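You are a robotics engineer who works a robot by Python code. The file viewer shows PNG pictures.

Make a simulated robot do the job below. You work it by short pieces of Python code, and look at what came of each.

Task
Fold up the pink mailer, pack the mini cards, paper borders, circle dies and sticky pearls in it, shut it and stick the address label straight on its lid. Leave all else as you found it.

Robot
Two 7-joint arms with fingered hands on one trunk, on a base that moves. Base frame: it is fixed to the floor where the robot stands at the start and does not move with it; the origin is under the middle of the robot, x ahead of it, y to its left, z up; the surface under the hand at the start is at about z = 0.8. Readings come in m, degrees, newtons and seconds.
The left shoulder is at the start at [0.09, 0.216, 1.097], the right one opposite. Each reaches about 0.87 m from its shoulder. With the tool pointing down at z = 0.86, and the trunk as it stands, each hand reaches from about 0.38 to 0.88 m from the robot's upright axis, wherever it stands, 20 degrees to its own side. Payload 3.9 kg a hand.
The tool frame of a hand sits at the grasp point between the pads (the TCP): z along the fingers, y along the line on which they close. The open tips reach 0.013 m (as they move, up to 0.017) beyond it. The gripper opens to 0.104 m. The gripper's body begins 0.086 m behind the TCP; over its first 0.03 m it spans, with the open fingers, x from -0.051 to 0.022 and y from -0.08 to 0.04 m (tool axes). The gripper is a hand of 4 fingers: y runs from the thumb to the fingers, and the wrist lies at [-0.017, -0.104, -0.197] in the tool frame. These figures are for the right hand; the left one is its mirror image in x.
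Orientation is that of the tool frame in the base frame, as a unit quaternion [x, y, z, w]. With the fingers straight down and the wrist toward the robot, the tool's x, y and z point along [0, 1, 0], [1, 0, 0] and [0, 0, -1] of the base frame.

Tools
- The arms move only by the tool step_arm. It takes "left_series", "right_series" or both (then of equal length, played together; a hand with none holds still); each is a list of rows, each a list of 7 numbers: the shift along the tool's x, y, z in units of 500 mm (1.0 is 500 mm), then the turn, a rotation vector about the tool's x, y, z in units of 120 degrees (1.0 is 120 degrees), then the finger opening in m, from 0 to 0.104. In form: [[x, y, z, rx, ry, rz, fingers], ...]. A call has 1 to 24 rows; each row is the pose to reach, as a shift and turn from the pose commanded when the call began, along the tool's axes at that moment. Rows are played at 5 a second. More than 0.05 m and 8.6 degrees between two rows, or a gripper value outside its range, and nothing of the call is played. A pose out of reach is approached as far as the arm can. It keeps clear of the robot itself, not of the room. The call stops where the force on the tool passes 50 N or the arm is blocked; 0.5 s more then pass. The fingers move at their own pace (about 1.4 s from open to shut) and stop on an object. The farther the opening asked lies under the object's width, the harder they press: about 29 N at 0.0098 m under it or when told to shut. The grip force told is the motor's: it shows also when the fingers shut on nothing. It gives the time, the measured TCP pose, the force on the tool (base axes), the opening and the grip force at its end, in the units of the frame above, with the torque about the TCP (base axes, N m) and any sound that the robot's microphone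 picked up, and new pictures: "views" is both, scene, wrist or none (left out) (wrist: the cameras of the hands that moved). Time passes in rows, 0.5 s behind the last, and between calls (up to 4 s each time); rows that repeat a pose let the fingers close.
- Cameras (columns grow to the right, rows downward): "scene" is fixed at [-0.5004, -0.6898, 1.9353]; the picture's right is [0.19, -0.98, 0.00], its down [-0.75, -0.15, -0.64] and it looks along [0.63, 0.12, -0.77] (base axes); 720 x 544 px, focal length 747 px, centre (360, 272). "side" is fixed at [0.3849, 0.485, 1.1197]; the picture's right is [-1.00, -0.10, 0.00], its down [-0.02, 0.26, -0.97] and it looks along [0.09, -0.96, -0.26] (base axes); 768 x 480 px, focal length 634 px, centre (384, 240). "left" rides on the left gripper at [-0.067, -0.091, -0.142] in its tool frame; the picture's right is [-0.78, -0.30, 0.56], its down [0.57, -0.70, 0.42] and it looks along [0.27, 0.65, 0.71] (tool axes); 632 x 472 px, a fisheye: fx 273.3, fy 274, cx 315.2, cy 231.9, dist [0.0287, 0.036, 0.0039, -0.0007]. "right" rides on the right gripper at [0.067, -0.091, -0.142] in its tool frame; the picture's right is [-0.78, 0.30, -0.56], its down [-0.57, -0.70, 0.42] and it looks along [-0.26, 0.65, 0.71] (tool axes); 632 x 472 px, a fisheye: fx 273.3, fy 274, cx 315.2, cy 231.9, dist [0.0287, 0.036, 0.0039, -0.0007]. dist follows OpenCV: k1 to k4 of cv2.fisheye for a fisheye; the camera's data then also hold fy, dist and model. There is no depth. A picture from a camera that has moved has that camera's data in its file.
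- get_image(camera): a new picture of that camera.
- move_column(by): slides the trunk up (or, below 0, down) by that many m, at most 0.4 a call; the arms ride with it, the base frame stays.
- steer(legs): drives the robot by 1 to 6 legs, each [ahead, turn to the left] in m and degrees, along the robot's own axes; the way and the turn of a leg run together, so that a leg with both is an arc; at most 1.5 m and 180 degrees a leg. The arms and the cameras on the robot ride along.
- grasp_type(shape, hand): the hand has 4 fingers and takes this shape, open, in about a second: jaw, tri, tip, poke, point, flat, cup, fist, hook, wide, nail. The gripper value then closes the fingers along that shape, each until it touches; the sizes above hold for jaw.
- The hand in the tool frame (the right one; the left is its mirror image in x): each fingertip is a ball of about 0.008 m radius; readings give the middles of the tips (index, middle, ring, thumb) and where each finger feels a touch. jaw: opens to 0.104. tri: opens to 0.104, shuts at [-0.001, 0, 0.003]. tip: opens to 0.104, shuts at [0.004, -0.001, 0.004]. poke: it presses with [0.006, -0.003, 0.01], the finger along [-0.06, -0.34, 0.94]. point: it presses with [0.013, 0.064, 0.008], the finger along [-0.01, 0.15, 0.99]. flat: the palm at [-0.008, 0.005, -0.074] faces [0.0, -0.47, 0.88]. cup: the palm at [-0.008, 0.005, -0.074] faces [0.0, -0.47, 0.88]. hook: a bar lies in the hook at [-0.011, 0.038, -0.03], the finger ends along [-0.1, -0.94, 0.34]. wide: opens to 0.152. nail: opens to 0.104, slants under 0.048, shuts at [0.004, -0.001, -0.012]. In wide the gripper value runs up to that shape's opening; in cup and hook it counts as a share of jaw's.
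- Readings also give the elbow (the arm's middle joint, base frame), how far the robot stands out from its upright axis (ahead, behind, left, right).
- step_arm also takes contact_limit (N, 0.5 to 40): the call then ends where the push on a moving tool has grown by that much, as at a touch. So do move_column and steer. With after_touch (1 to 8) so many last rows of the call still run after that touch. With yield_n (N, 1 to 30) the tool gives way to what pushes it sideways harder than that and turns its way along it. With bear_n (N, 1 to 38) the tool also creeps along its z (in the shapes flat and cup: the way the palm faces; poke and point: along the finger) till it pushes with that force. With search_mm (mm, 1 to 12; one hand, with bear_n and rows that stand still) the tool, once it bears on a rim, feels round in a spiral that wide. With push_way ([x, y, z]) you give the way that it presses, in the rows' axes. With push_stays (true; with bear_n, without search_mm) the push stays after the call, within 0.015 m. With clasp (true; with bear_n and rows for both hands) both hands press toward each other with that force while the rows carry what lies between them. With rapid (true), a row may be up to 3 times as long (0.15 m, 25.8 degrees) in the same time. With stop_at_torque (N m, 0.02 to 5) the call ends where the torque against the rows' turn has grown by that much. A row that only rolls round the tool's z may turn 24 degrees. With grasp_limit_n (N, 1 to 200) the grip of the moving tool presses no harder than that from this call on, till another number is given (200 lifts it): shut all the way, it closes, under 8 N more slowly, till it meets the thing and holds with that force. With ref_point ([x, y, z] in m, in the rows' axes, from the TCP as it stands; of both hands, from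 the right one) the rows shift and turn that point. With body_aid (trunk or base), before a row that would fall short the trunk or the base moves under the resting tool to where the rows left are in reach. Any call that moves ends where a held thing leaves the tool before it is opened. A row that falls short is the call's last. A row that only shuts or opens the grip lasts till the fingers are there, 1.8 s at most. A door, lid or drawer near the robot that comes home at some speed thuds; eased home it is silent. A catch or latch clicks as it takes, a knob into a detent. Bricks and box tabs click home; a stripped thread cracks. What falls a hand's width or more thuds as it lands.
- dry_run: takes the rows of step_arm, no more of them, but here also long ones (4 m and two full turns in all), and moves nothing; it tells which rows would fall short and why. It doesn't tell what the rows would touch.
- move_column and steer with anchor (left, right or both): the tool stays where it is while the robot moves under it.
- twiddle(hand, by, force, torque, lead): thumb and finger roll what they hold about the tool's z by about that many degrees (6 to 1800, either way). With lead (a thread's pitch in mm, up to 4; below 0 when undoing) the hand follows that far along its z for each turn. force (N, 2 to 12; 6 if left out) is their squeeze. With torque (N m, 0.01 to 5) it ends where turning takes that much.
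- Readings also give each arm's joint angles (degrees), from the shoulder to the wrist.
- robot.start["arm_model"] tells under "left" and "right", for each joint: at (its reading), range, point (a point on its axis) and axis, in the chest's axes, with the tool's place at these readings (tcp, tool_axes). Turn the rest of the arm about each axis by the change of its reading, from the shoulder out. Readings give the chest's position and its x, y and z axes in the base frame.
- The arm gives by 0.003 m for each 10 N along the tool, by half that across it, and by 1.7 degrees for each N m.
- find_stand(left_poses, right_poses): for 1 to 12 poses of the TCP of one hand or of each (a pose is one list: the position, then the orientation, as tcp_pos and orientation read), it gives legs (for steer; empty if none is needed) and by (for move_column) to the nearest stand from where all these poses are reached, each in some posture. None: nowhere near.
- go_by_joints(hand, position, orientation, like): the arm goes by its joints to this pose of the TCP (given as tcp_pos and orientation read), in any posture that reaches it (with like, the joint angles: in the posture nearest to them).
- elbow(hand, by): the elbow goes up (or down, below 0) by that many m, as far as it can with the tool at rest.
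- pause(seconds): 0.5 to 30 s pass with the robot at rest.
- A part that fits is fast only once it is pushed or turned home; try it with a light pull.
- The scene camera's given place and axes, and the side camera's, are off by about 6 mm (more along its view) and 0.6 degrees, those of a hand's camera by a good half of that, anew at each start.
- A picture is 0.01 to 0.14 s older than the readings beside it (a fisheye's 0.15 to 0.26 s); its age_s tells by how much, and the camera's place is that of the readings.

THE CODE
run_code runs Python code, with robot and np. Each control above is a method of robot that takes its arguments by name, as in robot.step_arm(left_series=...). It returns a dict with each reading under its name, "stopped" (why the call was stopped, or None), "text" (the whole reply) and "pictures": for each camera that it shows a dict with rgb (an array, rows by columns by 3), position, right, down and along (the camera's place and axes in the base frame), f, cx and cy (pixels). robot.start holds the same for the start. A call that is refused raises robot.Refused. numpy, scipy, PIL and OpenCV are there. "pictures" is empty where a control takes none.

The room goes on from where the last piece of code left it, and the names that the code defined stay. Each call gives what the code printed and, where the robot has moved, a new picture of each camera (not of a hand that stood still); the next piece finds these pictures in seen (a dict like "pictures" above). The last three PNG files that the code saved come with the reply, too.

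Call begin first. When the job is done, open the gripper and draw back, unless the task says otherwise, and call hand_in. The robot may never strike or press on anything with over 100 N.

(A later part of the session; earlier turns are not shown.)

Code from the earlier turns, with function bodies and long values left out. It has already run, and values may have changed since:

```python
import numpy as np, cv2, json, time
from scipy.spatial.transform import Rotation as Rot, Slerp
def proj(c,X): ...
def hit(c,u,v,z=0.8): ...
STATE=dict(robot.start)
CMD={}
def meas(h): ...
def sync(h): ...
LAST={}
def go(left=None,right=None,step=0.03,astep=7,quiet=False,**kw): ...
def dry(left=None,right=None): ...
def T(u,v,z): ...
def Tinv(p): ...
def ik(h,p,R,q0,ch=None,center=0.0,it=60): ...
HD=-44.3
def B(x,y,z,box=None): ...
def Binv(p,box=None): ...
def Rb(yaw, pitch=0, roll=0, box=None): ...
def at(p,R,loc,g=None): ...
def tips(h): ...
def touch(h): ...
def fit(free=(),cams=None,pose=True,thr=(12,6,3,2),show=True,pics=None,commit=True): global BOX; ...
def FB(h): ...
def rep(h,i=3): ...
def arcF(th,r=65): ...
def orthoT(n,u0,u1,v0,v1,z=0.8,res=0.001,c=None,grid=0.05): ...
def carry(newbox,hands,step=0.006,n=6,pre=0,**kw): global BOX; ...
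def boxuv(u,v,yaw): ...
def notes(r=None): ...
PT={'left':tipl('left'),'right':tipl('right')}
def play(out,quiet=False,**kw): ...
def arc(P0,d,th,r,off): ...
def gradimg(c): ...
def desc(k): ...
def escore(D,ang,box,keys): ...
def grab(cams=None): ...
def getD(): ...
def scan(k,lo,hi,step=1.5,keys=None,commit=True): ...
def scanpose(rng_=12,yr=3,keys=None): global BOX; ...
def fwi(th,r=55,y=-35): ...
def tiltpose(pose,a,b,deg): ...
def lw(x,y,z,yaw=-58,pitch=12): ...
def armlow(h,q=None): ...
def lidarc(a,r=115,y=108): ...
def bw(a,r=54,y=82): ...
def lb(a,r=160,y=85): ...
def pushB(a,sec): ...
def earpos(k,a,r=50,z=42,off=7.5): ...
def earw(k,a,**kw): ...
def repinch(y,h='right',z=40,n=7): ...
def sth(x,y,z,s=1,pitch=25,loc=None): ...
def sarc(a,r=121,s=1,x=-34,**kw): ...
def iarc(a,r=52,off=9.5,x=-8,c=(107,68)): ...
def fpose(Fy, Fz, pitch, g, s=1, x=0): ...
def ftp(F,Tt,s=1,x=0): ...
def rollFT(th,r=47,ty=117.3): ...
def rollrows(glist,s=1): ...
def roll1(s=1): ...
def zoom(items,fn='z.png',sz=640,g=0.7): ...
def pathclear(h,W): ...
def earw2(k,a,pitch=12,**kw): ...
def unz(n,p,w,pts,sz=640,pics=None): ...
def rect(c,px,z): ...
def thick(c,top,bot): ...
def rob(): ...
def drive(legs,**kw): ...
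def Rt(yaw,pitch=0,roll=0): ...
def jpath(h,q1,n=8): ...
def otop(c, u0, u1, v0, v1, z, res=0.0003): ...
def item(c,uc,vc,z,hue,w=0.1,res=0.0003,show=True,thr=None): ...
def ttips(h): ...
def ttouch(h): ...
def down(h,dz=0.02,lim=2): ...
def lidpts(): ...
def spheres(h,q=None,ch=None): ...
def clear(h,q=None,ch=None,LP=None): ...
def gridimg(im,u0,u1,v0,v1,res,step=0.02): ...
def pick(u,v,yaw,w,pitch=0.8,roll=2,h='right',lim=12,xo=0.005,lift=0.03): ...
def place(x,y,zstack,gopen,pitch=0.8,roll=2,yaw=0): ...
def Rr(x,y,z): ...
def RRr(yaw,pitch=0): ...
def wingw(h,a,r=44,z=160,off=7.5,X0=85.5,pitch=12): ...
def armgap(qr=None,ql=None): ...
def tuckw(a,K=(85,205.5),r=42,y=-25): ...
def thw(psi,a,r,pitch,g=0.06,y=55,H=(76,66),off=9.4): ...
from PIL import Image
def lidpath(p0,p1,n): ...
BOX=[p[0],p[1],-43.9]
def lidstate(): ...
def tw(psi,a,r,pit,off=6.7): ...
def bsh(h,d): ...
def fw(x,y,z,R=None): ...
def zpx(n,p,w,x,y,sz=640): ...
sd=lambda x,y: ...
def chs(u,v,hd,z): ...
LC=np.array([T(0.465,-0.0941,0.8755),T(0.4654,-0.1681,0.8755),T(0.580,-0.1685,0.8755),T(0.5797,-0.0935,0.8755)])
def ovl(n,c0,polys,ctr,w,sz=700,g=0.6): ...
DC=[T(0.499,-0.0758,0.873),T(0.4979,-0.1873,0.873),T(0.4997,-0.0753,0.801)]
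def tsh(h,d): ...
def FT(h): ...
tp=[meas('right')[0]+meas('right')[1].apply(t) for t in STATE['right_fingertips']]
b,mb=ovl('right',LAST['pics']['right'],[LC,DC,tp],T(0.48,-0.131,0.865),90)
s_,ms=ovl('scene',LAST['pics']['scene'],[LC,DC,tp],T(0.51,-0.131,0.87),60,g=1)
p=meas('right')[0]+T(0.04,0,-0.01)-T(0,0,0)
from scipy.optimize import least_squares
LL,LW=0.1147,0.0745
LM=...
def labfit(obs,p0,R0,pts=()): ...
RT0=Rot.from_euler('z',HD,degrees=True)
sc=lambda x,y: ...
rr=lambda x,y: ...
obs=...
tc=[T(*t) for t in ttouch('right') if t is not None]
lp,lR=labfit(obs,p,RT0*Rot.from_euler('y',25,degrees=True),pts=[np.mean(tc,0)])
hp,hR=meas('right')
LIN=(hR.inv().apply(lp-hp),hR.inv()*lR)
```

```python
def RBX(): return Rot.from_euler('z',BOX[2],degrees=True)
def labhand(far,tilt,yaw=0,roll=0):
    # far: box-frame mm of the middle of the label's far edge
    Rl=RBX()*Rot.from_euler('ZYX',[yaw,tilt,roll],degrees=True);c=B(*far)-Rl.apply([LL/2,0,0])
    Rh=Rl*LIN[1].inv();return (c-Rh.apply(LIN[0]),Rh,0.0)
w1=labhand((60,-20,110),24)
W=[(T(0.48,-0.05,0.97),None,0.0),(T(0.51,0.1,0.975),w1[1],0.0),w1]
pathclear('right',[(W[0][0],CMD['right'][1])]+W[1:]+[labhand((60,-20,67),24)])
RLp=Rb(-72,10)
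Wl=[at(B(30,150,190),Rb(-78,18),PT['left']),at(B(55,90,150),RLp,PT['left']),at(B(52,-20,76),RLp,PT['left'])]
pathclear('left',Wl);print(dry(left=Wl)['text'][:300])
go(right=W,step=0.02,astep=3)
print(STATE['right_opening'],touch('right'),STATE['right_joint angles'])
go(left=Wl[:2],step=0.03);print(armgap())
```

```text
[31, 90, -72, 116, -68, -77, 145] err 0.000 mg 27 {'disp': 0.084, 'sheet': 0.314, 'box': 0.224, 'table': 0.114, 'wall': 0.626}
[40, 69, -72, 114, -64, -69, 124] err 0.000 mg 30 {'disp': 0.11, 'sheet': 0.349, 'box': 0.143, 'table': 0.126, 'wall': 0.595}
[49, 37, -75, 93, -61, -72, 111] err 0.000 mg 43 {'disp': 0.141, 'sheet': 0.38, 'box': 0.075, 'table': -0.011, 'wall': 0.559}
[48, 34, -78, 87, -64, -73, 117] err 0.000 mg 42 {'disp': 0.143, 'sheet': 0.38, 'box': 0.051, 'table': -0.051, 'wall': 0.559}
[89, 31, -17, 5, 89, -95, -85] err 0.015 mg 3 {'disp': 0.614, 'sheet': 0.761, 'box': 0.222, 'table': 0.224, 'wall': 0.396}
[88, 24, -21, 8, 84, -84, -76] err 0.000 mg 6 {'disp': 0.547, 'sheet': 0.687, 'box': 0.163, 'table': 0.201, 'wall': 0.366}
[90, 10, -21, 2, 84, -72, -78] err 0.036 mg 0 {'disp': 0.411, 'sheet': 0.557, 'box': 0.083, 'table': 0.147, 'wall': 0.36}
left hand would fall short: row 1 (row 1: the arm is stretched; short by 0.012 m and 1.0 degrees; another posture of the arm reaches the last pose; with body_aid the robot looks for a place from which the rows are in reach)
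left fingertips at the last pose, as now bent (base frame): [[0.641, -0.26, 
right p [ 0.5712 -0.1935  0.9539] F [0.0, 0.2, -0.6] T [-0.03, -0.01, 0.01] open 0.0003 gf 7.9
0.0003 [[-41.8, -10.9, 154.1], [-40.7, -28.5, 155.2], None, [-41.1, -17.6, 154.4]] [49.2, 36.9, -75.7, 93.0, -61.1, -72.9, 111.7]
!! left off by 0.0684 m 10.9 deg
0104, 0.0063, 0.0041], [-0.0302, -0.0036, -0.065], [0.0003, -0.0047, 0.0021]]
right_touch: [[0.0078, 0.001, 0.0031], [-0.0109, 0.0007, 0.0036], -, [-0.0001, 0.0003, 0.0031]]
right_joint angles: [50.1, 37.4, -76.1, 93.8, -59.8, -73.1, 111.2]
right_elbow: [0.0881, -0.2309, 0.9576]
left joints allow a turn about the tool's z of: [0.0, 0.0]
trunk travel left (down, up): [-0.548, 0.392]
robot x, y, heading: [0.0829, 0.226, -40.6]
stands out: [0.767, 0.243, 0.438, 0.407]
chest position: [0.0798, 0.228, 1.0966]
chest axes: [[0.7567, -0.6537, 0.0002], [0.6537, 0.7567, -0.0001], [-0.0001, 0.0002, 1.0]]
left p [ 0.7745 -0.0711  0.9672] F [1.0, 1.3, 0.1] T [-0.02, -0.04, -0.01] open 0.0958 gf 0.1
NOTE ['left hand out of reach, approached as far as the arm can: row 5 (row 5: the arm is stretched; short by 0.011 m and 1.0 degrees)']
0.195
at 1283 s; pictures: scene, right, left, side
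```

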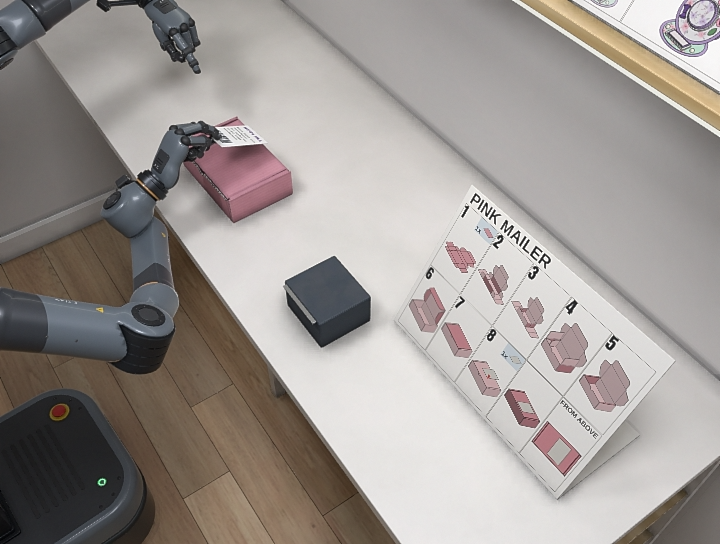

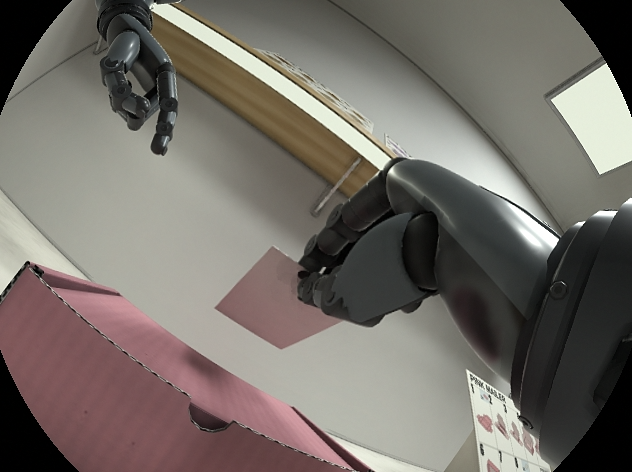

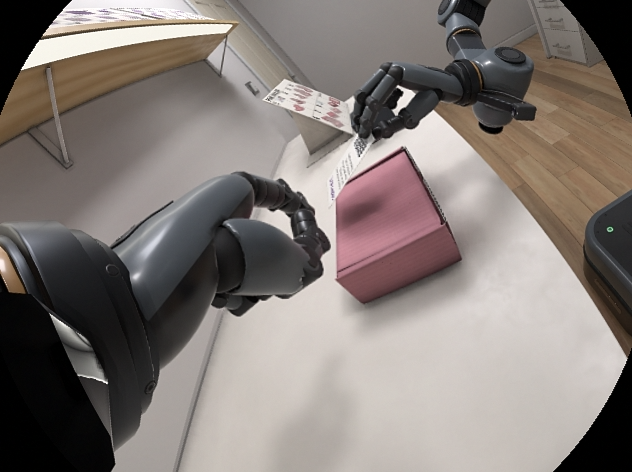

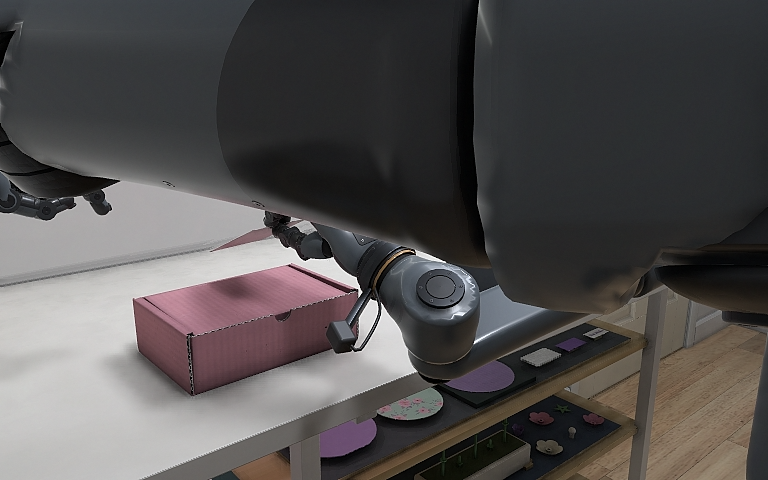

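```python
sync('left')
def tclear(h,q=None,ch=None):
    S=spheres(h,q,ch);d=[]
    for c,r in S:
        t=Tinv(c);d.append((np.hypot(max(0,0.412-t[0]),max(0,t[2]-0.8))-r,t.round(3).tolist()))
    m=min(d);return round(float(m[0]),3),m[1]
print('now',tclear('right'))
def labhand2(far,tilt,hp):
    # label at this tilt, hand rotated about the pinch to hand tilt hp (label's free tilt)
    p,R,g=labhand(far,tilt);pin=p+R.apply([0,0.0005,0.003]);R2=labhand(far,hp)[1];return (pin-R2.apply([0,0.0005,0.003]),R2,0.0)
for fwd,z in [(0,1.10),(0,1.23),(0.08,1.23),(0.14,1.23),(0.14,1.30)]:
    ch=chs(-0.099+fwd,0.22+fwd*0.065,3.7,z);print('fwd',fwd,'z',z)
    for tilt,hp in [(24,24),(15,24),(15,30),(30,30)]:
        w=labhand2((60,-20,67),tilt,hp);q,e,mg,pts=ik('right',w[0],w[1],STATE['right_joint angles'],ch,center=0.1)
        print('  ',tilt,hp,np.round(q).astype(int).tolist(),'err %.3f mg %.0f'%(e,mg),tclear('right',q,ch),clear('right',q,ch)['box'])
    for yw,pt in [(-72,10),(-55,15),(-45,20)]:
        w=at(B(52,-20,76),Rb(yw,pt),PT['left']);q,e,mg,pts=ik('left',w[0],w[1],STATE['left_joint angles'],ch,center=0.1);print('   L',yw,pt,np.round(q).astype(int).tolist(),'err %.3f mg %.0f'%(e,mg))
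```

```text
now (0.015, [0.363, 0.185, 0.829])
fwd 0 z 1.1
   24 24 [39, 32, -67, 87, -72, -66, 113] err 0.000 mg 49 (0.003, [0.367, 0.182, 0.789]) 0.051
   15 24 [38, 31, -68, 86, -74, -67, 115] err 0.000 mg 48 (0.009, [0.361, 0.18, 0.774]) 0.051
   15 30 [37, 32, -67, 90, -67, -65, 109] err 0.000 mg 50 (0.021, [0.349, 0.188, 0.79]) 0.055
   30 30 [40, 33, -66, 92, -63, -64, 106] err 0.000 mg 51 (0.012, [0.36, 0.192, 0.815]) 0.058
   L -72 10 [71, 26, -42, 44, 98, -68, -56] err 0.000 mg 42
   L -55 15 [62, 42, -54, 76, 90, -44, -24] err 0.000 mg 65
   L -45 20 [61, 49, -64, 88, 72, -28, 4] err 0.000 mg 56
fwd 0 z 1.23
   24 24 [36, 22, -74, 62, -83, -71, 132] err 0.000 mg 40 (0.007, [0.363, 0.158, 0.805]) 0.051
   15 24 [36, 21, -75, 60, -84, -72, 134] err 0.000 mg 38 (0.013, [0.357, 0.156, 0.791]) 0.051
   15 30 [35, 23, -73, 66, -79, -67, 129] err 0.000 mg 43 (0.022, [0.348, 0.162, 0.806]) 0.055
   30 30 [36, 25, -72, 70, -76, -66, 126] err 0.000 mg 46 (0.018, [0.359, 0.166, 0.829]) 0.058
   L -72 10 [70, 11, -33, 17, 92, -64, -77] err 0.020 mg 15
   L -55 15 [54, 31, -52, 61, 91, -39, -40] err 0.000 mg 54
   L -45 20 [53, 38, -66, 74, 75, -19, -9] err 0.000 mg 61
fwd 0.08 z 1.23
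   24 24 [27, 27, -74, 77, -87, -75, 124] err 0.000 mg 40 (0.005, [0.365, 0.168, 0.798]) 0.051
   15 24 [26, 25, -74, 75, -89, -76, 126] err 0.000 mg 39 (0.011, [0.359, 0.165, 0.783]) 0.051
   15 30 [25, 27, -74, 80, -83, -72, 121] err 0.000 mg 43 (0.021, [0.349, 0.171, 0.799]) 0.055
   30 30 [27, 29, -72, 84, -80, -71, 118] err 0.000 mg 44 (0.015, [0.36, 0.175, 0.823]) 0.058
   L -72 10 [51, 35, -50, 71, 95, -53, -50] err 0.000 mg 58
   L -55 15 [49, 47, -64, 90, 79, -27, -16] err 0.000 mg 54
   L -45 20 [38, 45, -60, 95, 46, -22, 12] err 0.000 mg 49
fwd 0.14 z 1.23
   24 24 [20, 29, -74, 86, -92, -78, 120] err 0.000 mg 37 (0.004, [0.366, 0.173, 0.794]) 0.051
   15 24 [19, 28, -75, 83, -93, -79, 122] err 0.000 mg 36 (0.01, [0.36, 0.171, 0.779]) 0.051
   15 30 [19, 29, -75, 88, -88, -76, 117] err 0.000 mg 39 (0.021, [0.349, 0.176, 0.796]) 0.055
   30 30 [20, 31, -73, 92, -85, -74, 114] err 0.000 mg 41 (0.014, [0.36, 0.181, 0.82]) 0.058
   L -72 10 [46, 46, -55, 91, 92, -46, -39] err 0.000 mg 53
   L -55 15 [42, 54, -65, 104, 62, -25, 0] err 0.000 mg 40
   L -45 20 [26, 47, -54, 107, 34, -27, 17] err 0.000 mg 37
fwd 0.14 z 1.3
   24 24 [20, 22, -77, 69, -95, -81, 130] err 0.000 mg 34 (0.006, [0.364, 0.16, 0.803]) 0.051
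   15 24 [19, 21, -77, 65, -96, -83, 132] err 0.000 mg 32 (0.013, [0.357, 0.158, 0.789]) 0.051
   15 30 [19, 23, -77, 72, -91, -78, 128] err 0.000 mg 37 (0.022, [0.348, 0.162, 0.805]) 0.055
   30 30 [20, 26, -76, 77, -89, -77, 125] err 0.000 mg 38 (0.018, [0.359, 0.167, 0.828]) 0.058
   L -72 10 [42, 39, -55, 81, 91, -44, -49] err 0.000 mg 62
   L -55 15 [38, 47, -67, 94, 63, -20, -8] err 0.000 mg 50
   L -45 20 [21, 39, -53, 96, 35, -22, 7] err 0.000 mg 48
at 1283 s; pictures: none, as the robot has not moved
```

```python
for tilt,hp,z in [(36,36,110),(36,36,67),(20,36,67),(14,36,67)]:
    w=labhand2((60,-20,z),tilt,hp);q,e,mg,pts=ik('right',w[0],w[1],STATE['right_joint angles'])
    print(tilt,hp,np.round(q).astype(int).tolist(),'err %.3f mg %.0f'%(e,mg),tclear('right',q),clear('right',q)['box'])
RLp=Rb(-54,9)
Wl=[at(B(45,130,175),Rb(-60,12),PT['left']),at(B(70,70,135),RLp,PT['left'])]
pathclear('left',Wl+[at(B(52,-20,76),RLp,PT['left'])])
go(right=[labhand((60,-20,110),36),labhand((60,-20,88),36)],step=0.008,astep=3);print(tclear('right'),touch('right'))
go(left=Wl,step=0.02,astep=5);print(armgap())
grab()
fit([],thr=(5,3,2),pics=LAST['pics'])
```

```text
36 36 [52, 39, -70, 101, -42, -69, 99] err 0.000 mg 43 (0.061, [0.355, 0.203, 0.886]) 0.103
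36 36 [50, 37, -73, 96, -47, -68, 105] err 0.000 mg 47 (0.03, [0.356, 0.195, 0.845]) 0.068
20 36 [48, 37, -75, 95, -50, -70, 107] err 0.000 mg 45 (0.031, [0.342, 0.191, 0.819]) 0.061
14 36 [47, 36, -76, 95, -51, -70, 108] err 0.000 mg 45 (0.032, [0.339, 0.189, 0.809]) 0.059
[70, 54, -46, 64, 110, -67, -45] err 0.000 mg 48 {'disp': 0.588, 'sheet': 0.731, 'box': 0.201, 'table': 0.222, 'wall': 0.403}
[71, 48, -54, 67, 102, -57, -31] err 0.000 mg 58 {'disp': 0.513, 'sheet': 0.658, 'box': 0.137, 'table': 0.188, 'wall': 0.387}
[69, 43, -61, 74, 92, -46, -19] err 0.000 mg 66 {'disp': 0.411, 'sheet': 0.566, 'box': 0.065, 'table': 0.129, 'wall': 0.402}
right p [ 0.5808 -0.2018  0.9525] F [-0.2, -0.4, 0.4] T [-0.03, -0.02, 0.02] open 0.0003 gf 7.9
(0.044, [0.355, 0.198, 0.864]) [[-29.4, -10.0, 151.1], [-26.5, -28.7, 152.4], None, [-28.7, -17.1, 152.0]]
left p [ 0.7373 -0.1447  0.9249] F [-0.3, -0.5, 0.4] T [0.0, -0.01, 0.0] open 0.0958 gf 0.0
0.13
fit rms 0.66 inl [(318, 700), (361, 700), (74, 700), (0, 126)] box u,v [0.5856 0.2794] yaw -43.1 d [-1.8  1.3 -0.1] {}
at 1287 s; pictures: scene, right, left, side, a.png
```

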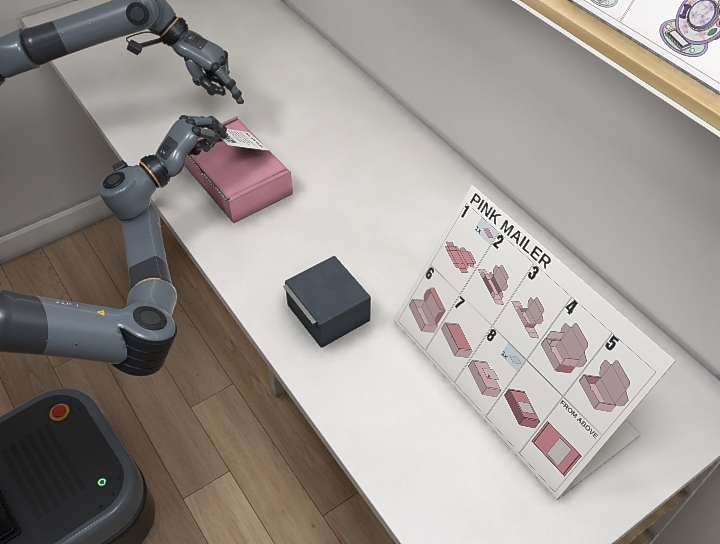

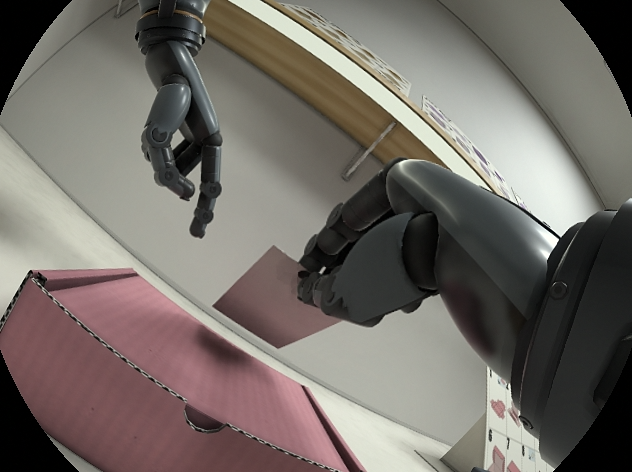

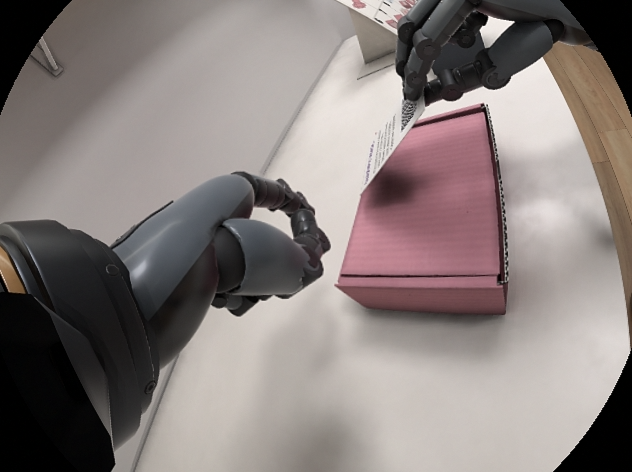

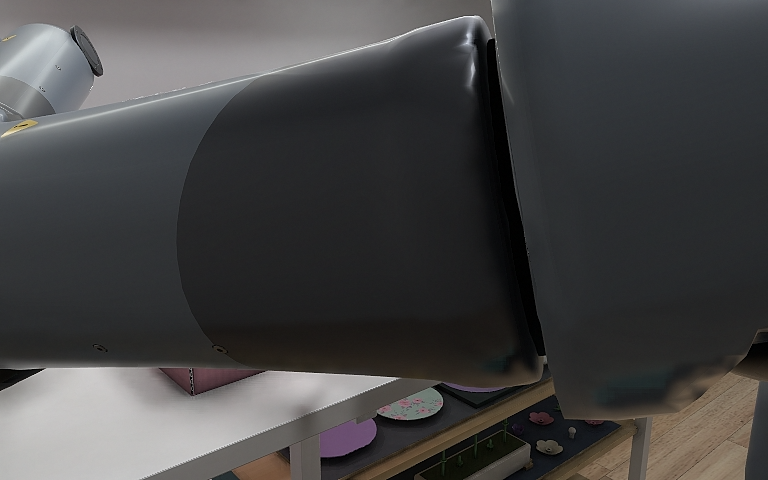

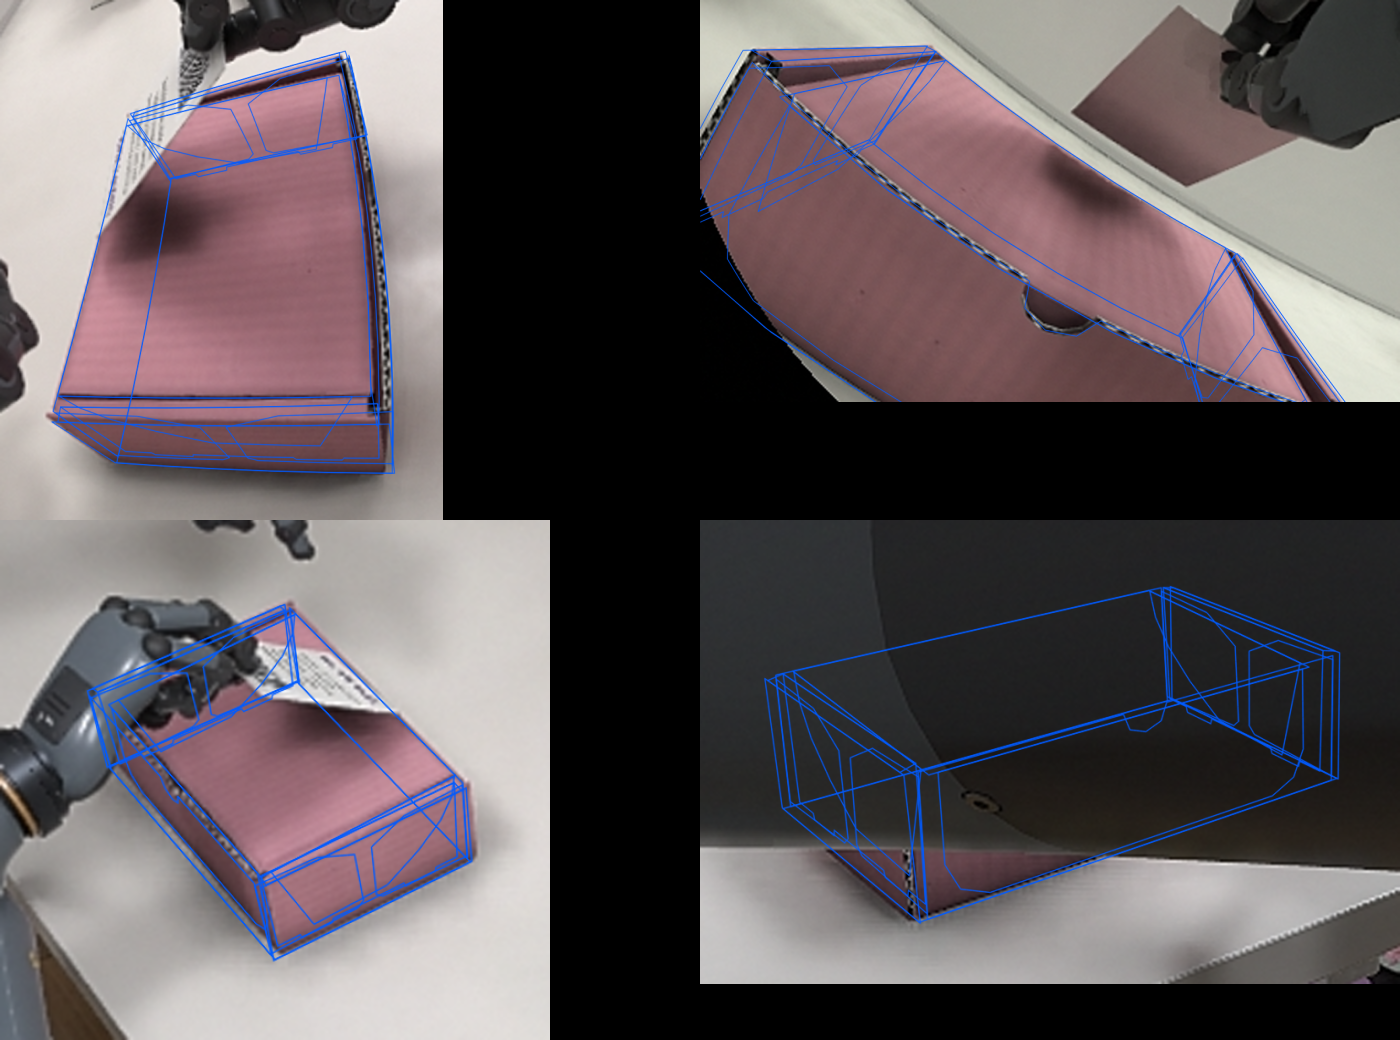

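```python
def labnow():
    hp,hR=meas('right');return hp+hR.apply(LIN[0]),hR*LIN[1]
def labview(lp=None,lR=None,ws=(('right',80),('left',70),('scene',35)),g=0.8,fn='z.png'):
    global MM
    if lp is None: lp,lR=labnow()
    C=[lp+lR.apply(v) for v in LM.values()];MM={};ims=[]
    for i,(n,w) in enumerate(ws):
        im,m=ovl(n,LAST['pics'][n],[C],lp,w,g=g);ims.append(im);MM[n]=m+((700*(i%2),700*(i//2)),)
    while len(ims)%2: ims.append(ims[0]*0)
    Image.fromarray(np.vstack([np.hstack(ims[i:i+2]) for i in range(0,len(ims),2)])).save(fn)
def zp(n,x,y):
    c,x0,y0,s,(ox,oy)=MM[n];return (c,x0+(x-ox+.5)/s-.5,y0+(y-oy+.5)/s-.5)
def labrep(lp,lR):
    print('centre',Binv(lp).round(1),'yaw,tilt,roll',(RBX().inv()*lR).as_euler('ZYX',degrees=True).round(1),{k:Binv(lp+lR.apply(v)).round(1).tolist() for k,v in LM.items()})
labrep(*labnow());labview()
```

```text
centre [ 15.3 -19.5 121.4] yaw,tilt,roll [ 0.2 35.8 -0. ] {'NL': [-31.3, 17.5, 155.0], 'NR': [-31.0, -57.0, 155.0], 'FR': [62.0, -56.6, 87.9], 'FL': [61.6, 17.9, 87.8]}
at 1287 s; pictures: z.png
```

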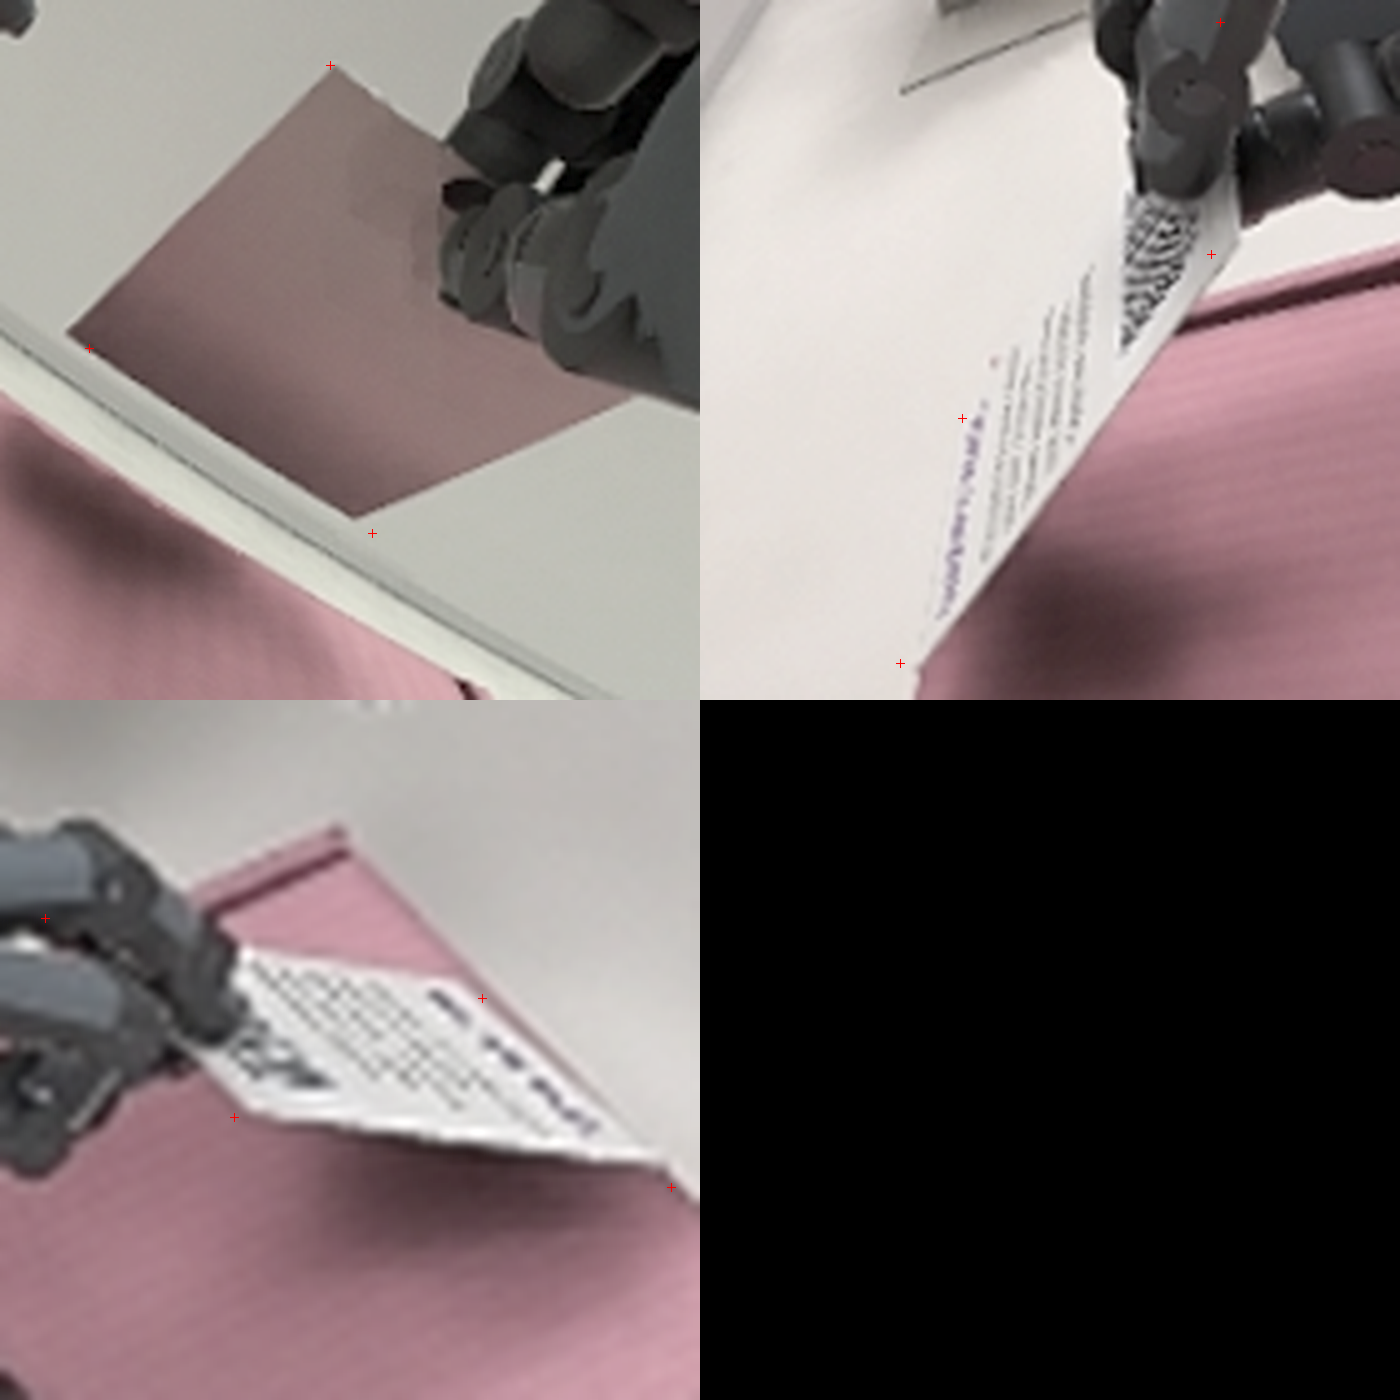

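```python
oR=[('NL',zp('right',335,64),1),('FL',zp('right',66,332),1),('FR',zp('right',356,520),1)]
oL=[('NL',zp('left',1243,238),.4),('FL',zp('left',917,668),.4)]
oS=[('FL',zp('scene',458,980),.7),('FR',zp('scene',668,1168),.7),('NR',zp('scene',248,1112),.7)]
tc=[B(*t) for t in touch('right') if t is not None] if touch('right') else []
tc=[meas('right')[0]+meas('right')[1].apply([-0.001,0.0006,0.0033])]
for o in (oR,oR+oS,oR+oS+oL):
    l=labfit(o,*labnow(),pts=tc);labrep(*l);print((l[1].inv().apply(tc[0]-l[0])*1000).round(1))
B0=list(BOX);P=LAST['pics']
for n in ('left','right','scene'):
    fit([],thr=(4,3,2),pics={n:P[n]},show=False,commit=False)
LAST['pics']=P
```

```text
res [ 0.1 -0.3  0.8  0.6 -0.8 -0.5  0.3]
centre [ 15.4 -17.1 121.7] yaw,tilt,roll [ 3.5 35.9  0. ] {'NL': [-33.2, 17.2, 155.4], 'NR': [-28.7, -57.1, 155.3], 'FR': [64.1, -51.5, 88.1], 'FL': [59.5, 22.9, 88.1]}
[-51.2   1.    0.3]
res [ 0.1 -0.2  0.8  0.5 -0.9 -0.5  0.2  0.5 -0.1  0.1 -0.2 -0.   0.3]
centre [ 15.6 -17.1 121.7] yaw,tilt,roll [ 3.5 35.8  0.1] {'NL': [-33.1, 17.2, 155.4], 'NR': [-28.6, -57.2, 155.2], 'FR': [64.2, -51.4, 88.1], 'FL': [59.7, 22.9, 88.2]}
[-51.3   1.1   0.3]
res [ 0.5 -0.3  0.6  0.7 -0.5 -0.8 -0.2  0.7 -0.4  0.  -0.5 -0.  -0.8  0.5 -0.7  0.9  0.8]
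centre [ 14.3 -17.1 122. ] yaw,tilt,roll [ 3.6 35.8 -0.4] {'NL': [-34.6, 17.1, 155.3], 'NR': [-29.6, -57.2, 155.8], 'FR': [63.2, -51.3, 88.6], 'FL': [58.2, 23.0, 88.2]}
[-50.1   1.    0.8]
fit rms 0.58 inl [(316, 700)] box u,v [0.5859 0.2794] yaw -43.0 d [ 0.3 -0.2  0.1] {}
fit rms 0.54 inl [(351, 700)] box u,v [0.5851 0.2792] yaw -43.3 d [-0.5  0.2 -0.2] {}
fit rms 0.65 inl [(79, 700)] box u,v [0.588  0.2808] yaw -43.7 d [ 2.7 -0.6 -0.6] {}
at 1287 s; pictures: none, as the robot has not moved
```

```python
l=labfit(oR+oS,*labnow(),pts=tc);hp,hR=meas('right');LIN=(hR.inv().apply(l[0]-hp),hR.inv()*l[1])
go(right=[labhand((59.5,-19.6,82),36),labhand((59.5,-19.6,72),36)],step=0.005,astep=2,quiet=True);print(tclear('right'),touch('right'))
grab();labrep(*labnow());labview()
```

```text
res [ 0.1 -0.2  0.8  0.5 -0.9 -0.5  0.2  0.5 -0.1  0.1 -0.2 -0.   0.3]
(0.038, [0.348, 0.21, 0.848]) [[-29.5, -9.8, 134.7], [-29.8, -29.0, 134.4], None, [-29.0, -17.8, 135.2]]
centre [ 12.1 -20.  104. ] yaw,tilt,roll [ 0.  36.3 -0.2] {'NL': [-34.3, 17.2, 137.8], 'NR': [-34.1, -57.3, 138.1], 'FR': [58.4, -57.3, 70.2], 'FL': [58.2, 17.2, 70.0]}
at 1288 s; pictures: scene, right, side, z.png
```

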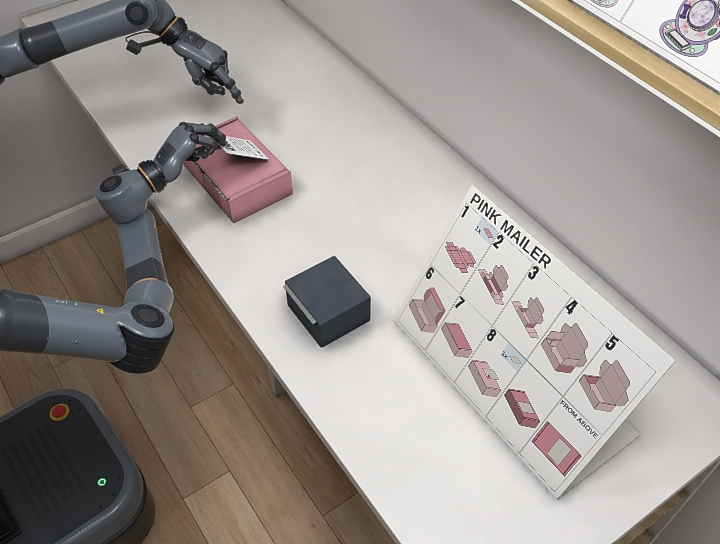

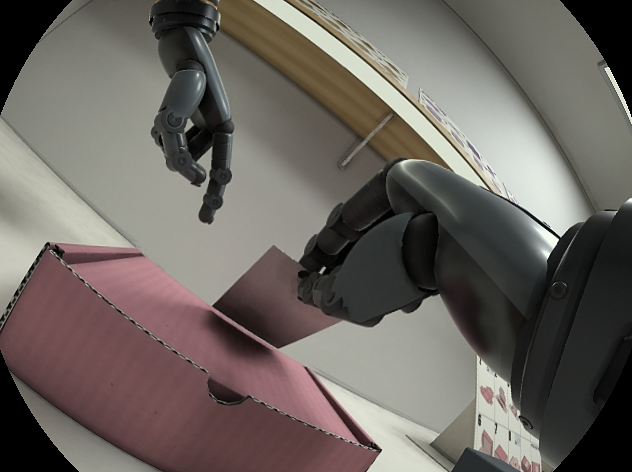

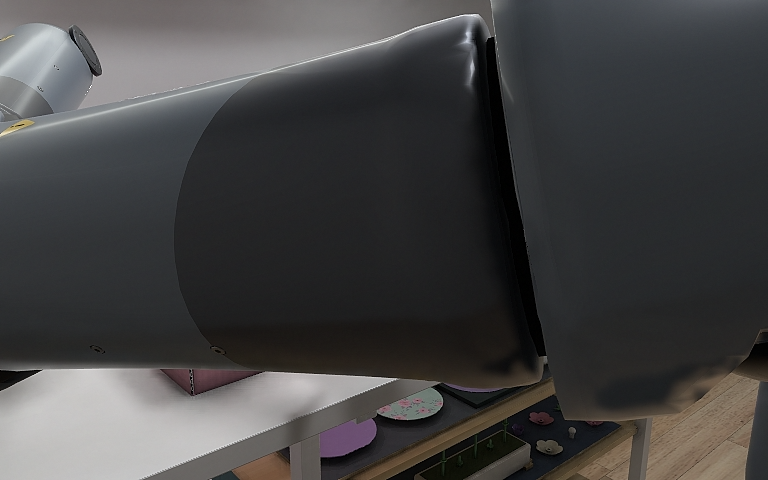

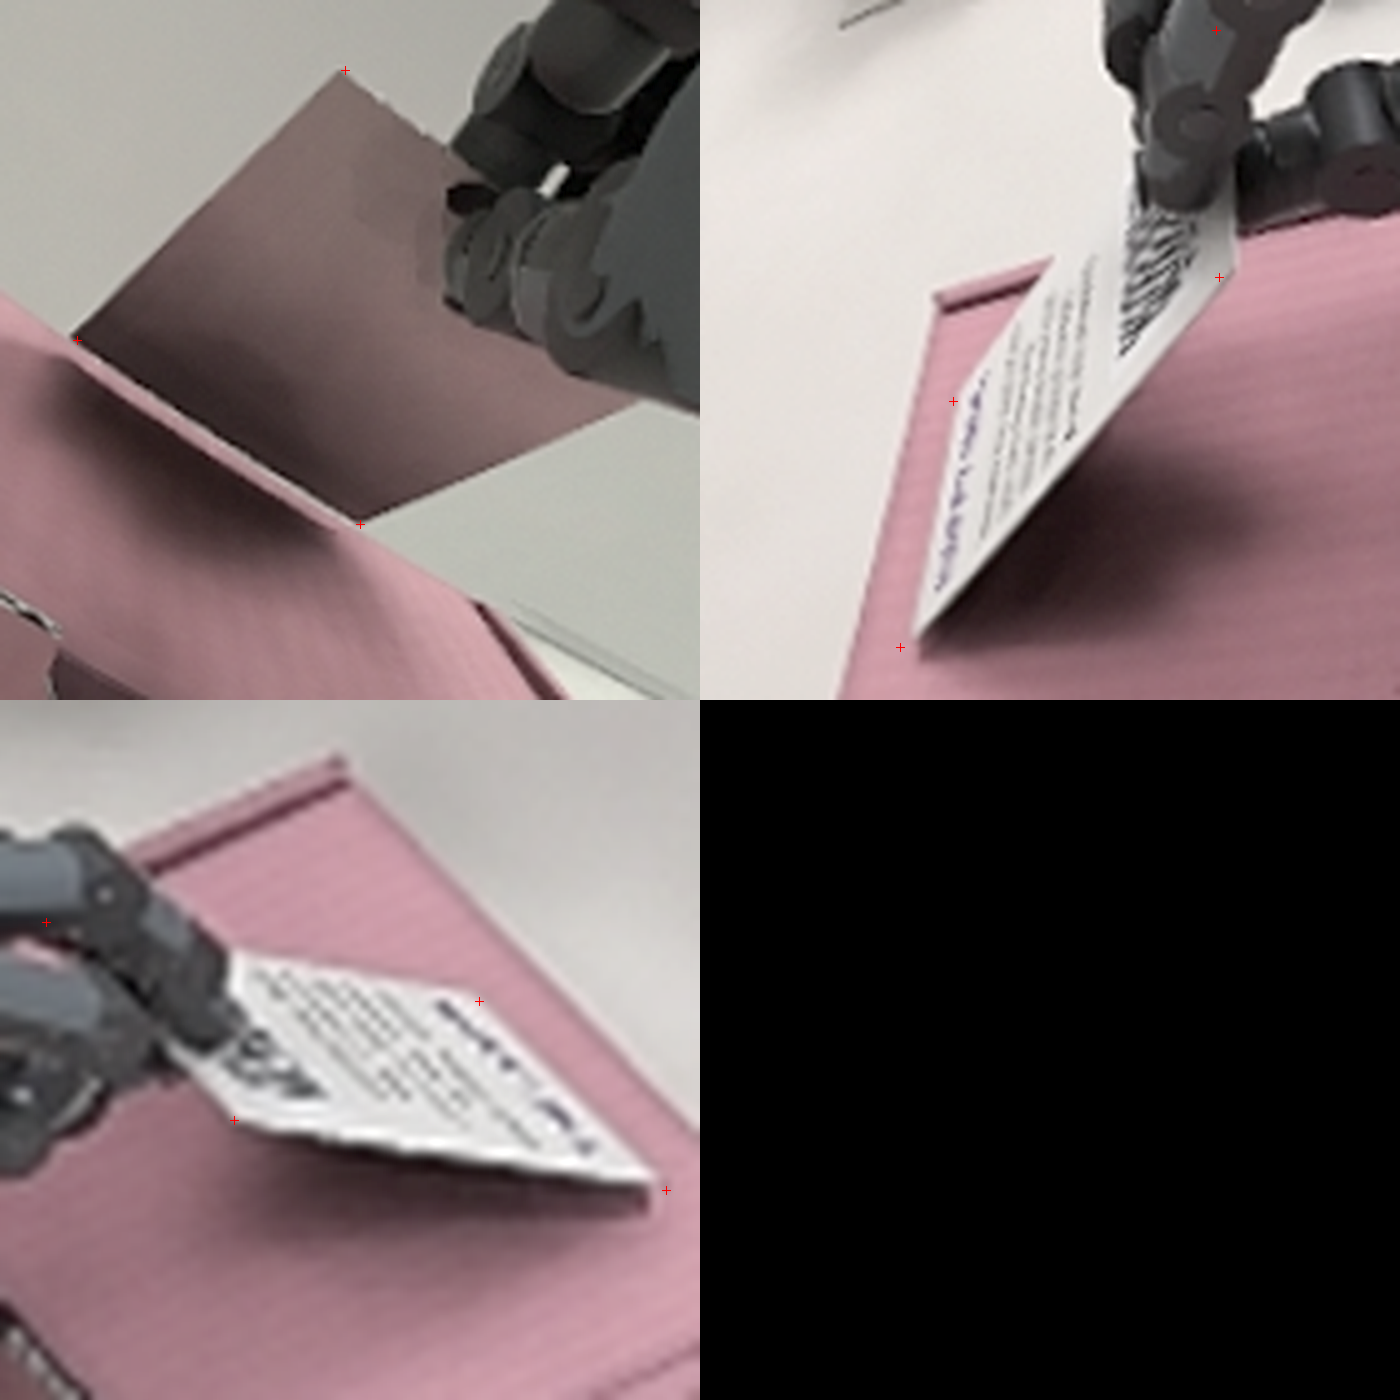

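```python
FAR=(60,-19.6,66.8)
go(right=[labhand2(FAR,t,36) for t in (36,33,30,27,25,23)],step=0.004,quiet=True);print(tclear('right'),touch('right'),FB('right'),STATE['right_opening'],LAST['r']['stopped'])
def labpred(t):
    Rl=RBX()*Rot.from_euler('ZYX',[0,t,0],degrees=True);return B(*FAR)-Rl.apply([LL/2,0,0]),Rl
grab();labview(*labpred(23))
```

```text
(0.037, [0.336, 0.206, 0.823]) [[-40.7, -10.1, 107.1], [-40.6, -28.9, 108.3], None, [-42.9, -18.8, 108.5]] [-0.4  0.6  0.2] 0.0003 None
at 1290 s; pictures: scene, right, side, z.png
```

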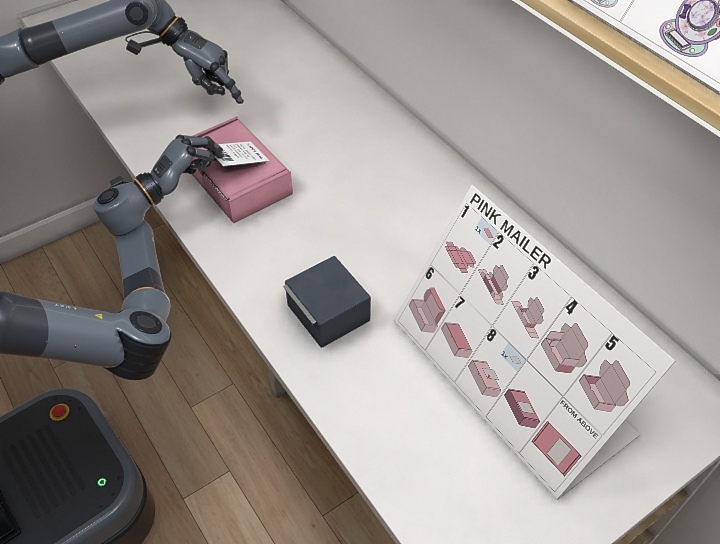

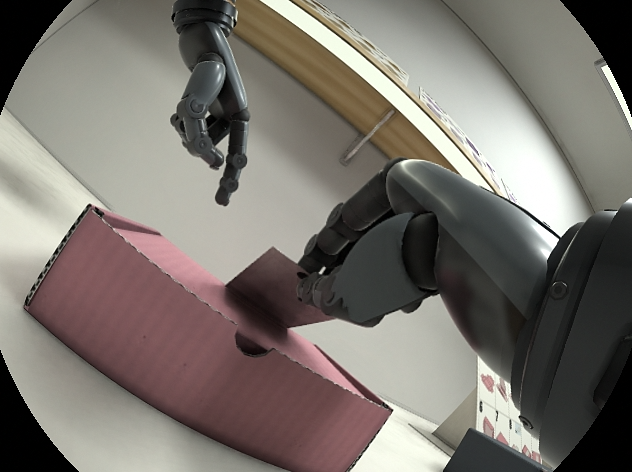

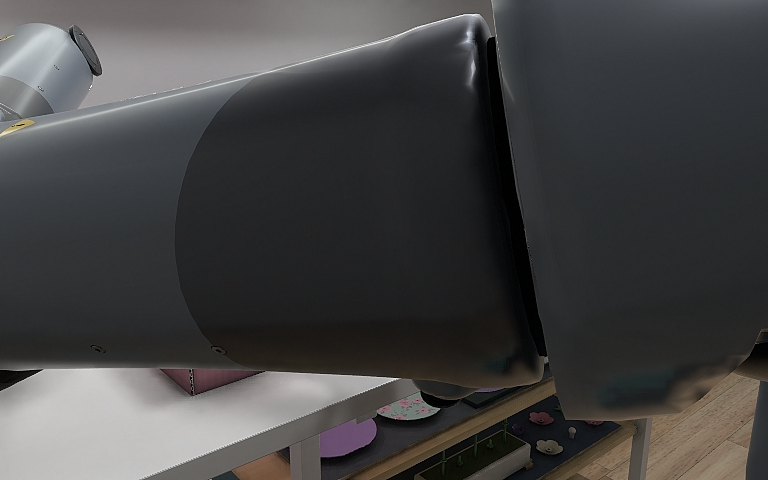

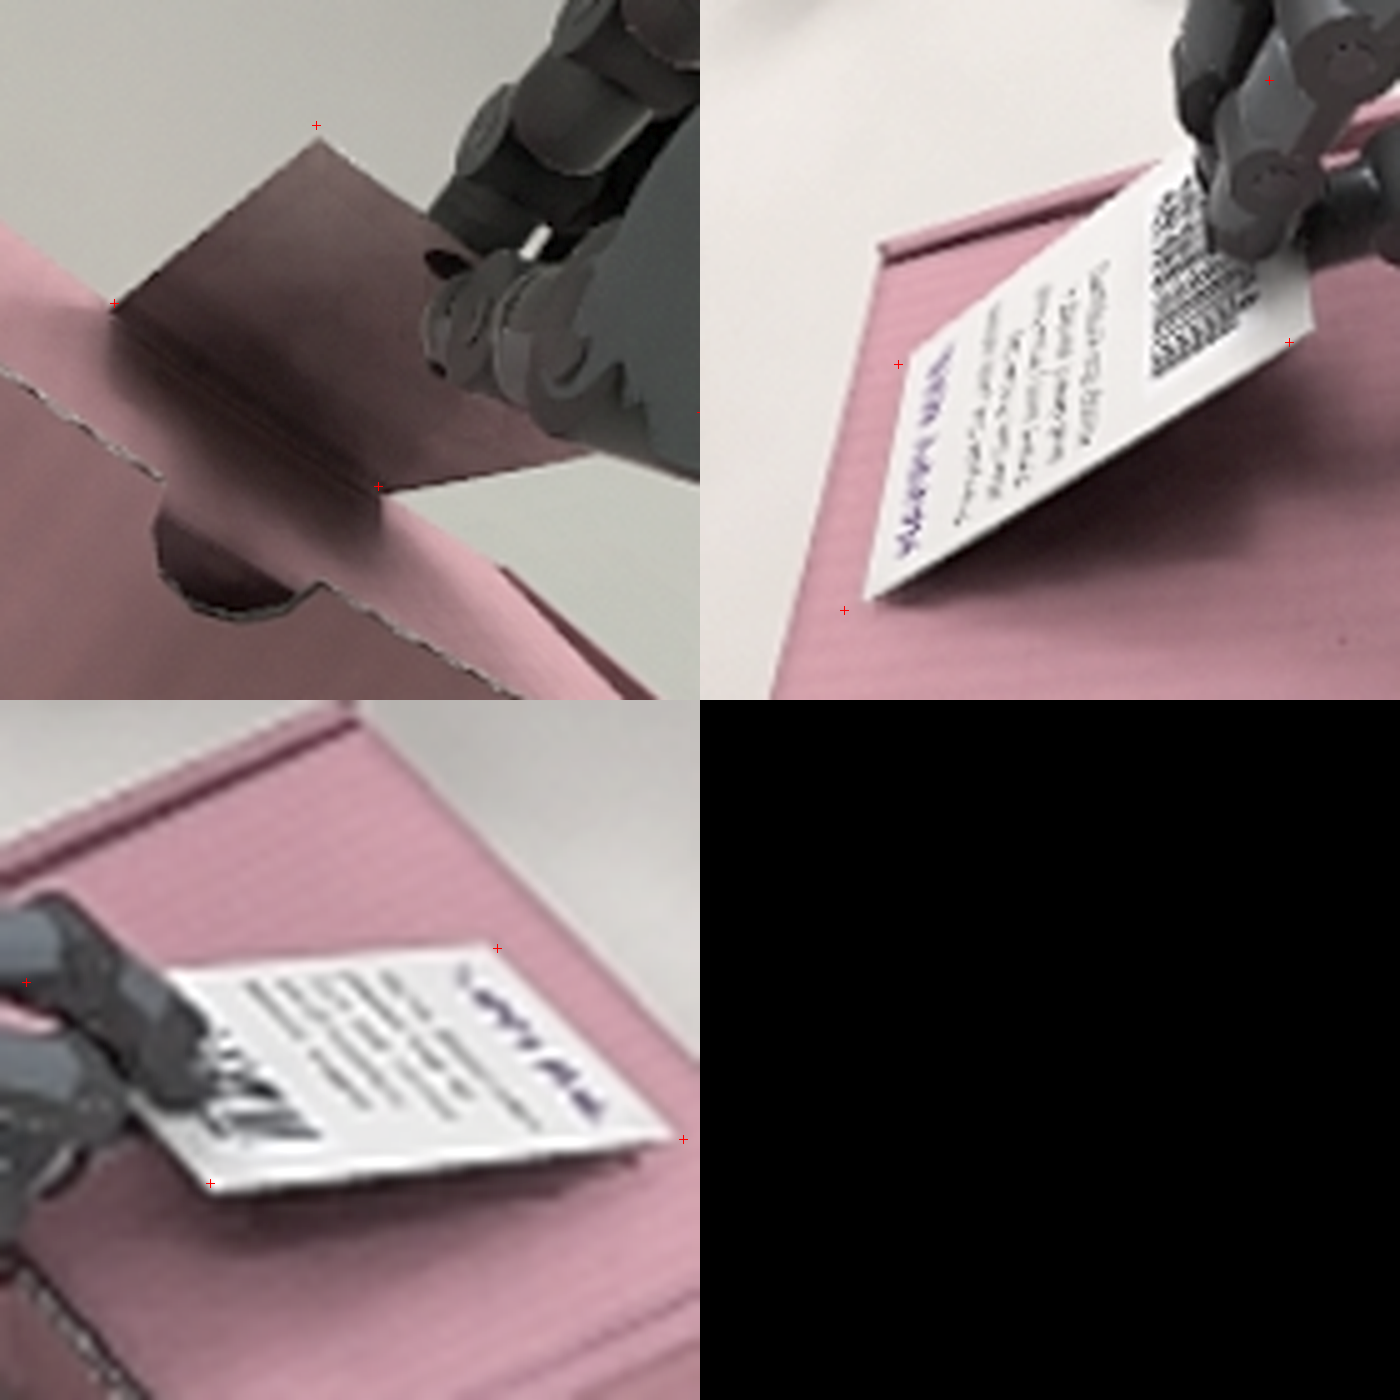

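```python
for nm,o in dict(FL=zp('left',864,601),FR=zp('left',910,354),b1=zp('left',771,698),b2=zp('left',822,480),b3=zp('left',880,265),sFL=zp('scene',487,940),sFR=zp('scene',677,1140),sb1=zp('scene',365,715),sb2=zp('scene',698,1058)).items(): print(nm,Binv(hit(*o,z=0.8668)).round(1))
FAR=(61,-19.6,66.8)
go(right=[labhand2(FAR,t,36) for t in (21,19,17,15)],step=0.003,contact_limit=2.5,quiet=True);print(tclear('right'),touch('right'),FB('right'),STATE['right_opening'],LAST['r']['stopped'],tips('right'))
go(left=at(B(55,-5,100),RLp,PT['left']),step=0.015,quiet=True);rep('left',0);print(armgap())
grab();labview(*labpred(15),ws=(('right',80),('left',100),('scene',35)))
```

```text
FL [55.5 16.1 66.8]
FR [ 57.2 -59.5  66.8]
b1 [73.2 38.  66.8]
b2 [ 74.4 -22.9  66.8]
b3 [ 72.5 -99.9  66.8]
sFL [59.8 21.4 66.8]
sFR [ 58.8 -56.2  66.8]
sb1 [ 77.1 101.6  66.8]
sb2 [ 75.9 -37.2  66.8]
(0.038, [0.333, 0.203, 0.81]) [[-44.9, -9.4, 93.1], [-43.3, -28.3, 95.6], None, [-48.4, -17.3, 96.0]] [-0.1  0.4  0.6] 0.0003 None [[ -43.7   -9.6   99.8]
 [ -42.4  -28.    99.8]
 [-107.9  -48.2  123.9]
 [ -50.4  -17.1   89.4]]
left tip [ 53.2  -3.7 100.1] F [-0.3  0.7 -0.2] touch None open 0.0958 
0.076
at 1294 s; pictures: scene, right, left, side, z.png
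```

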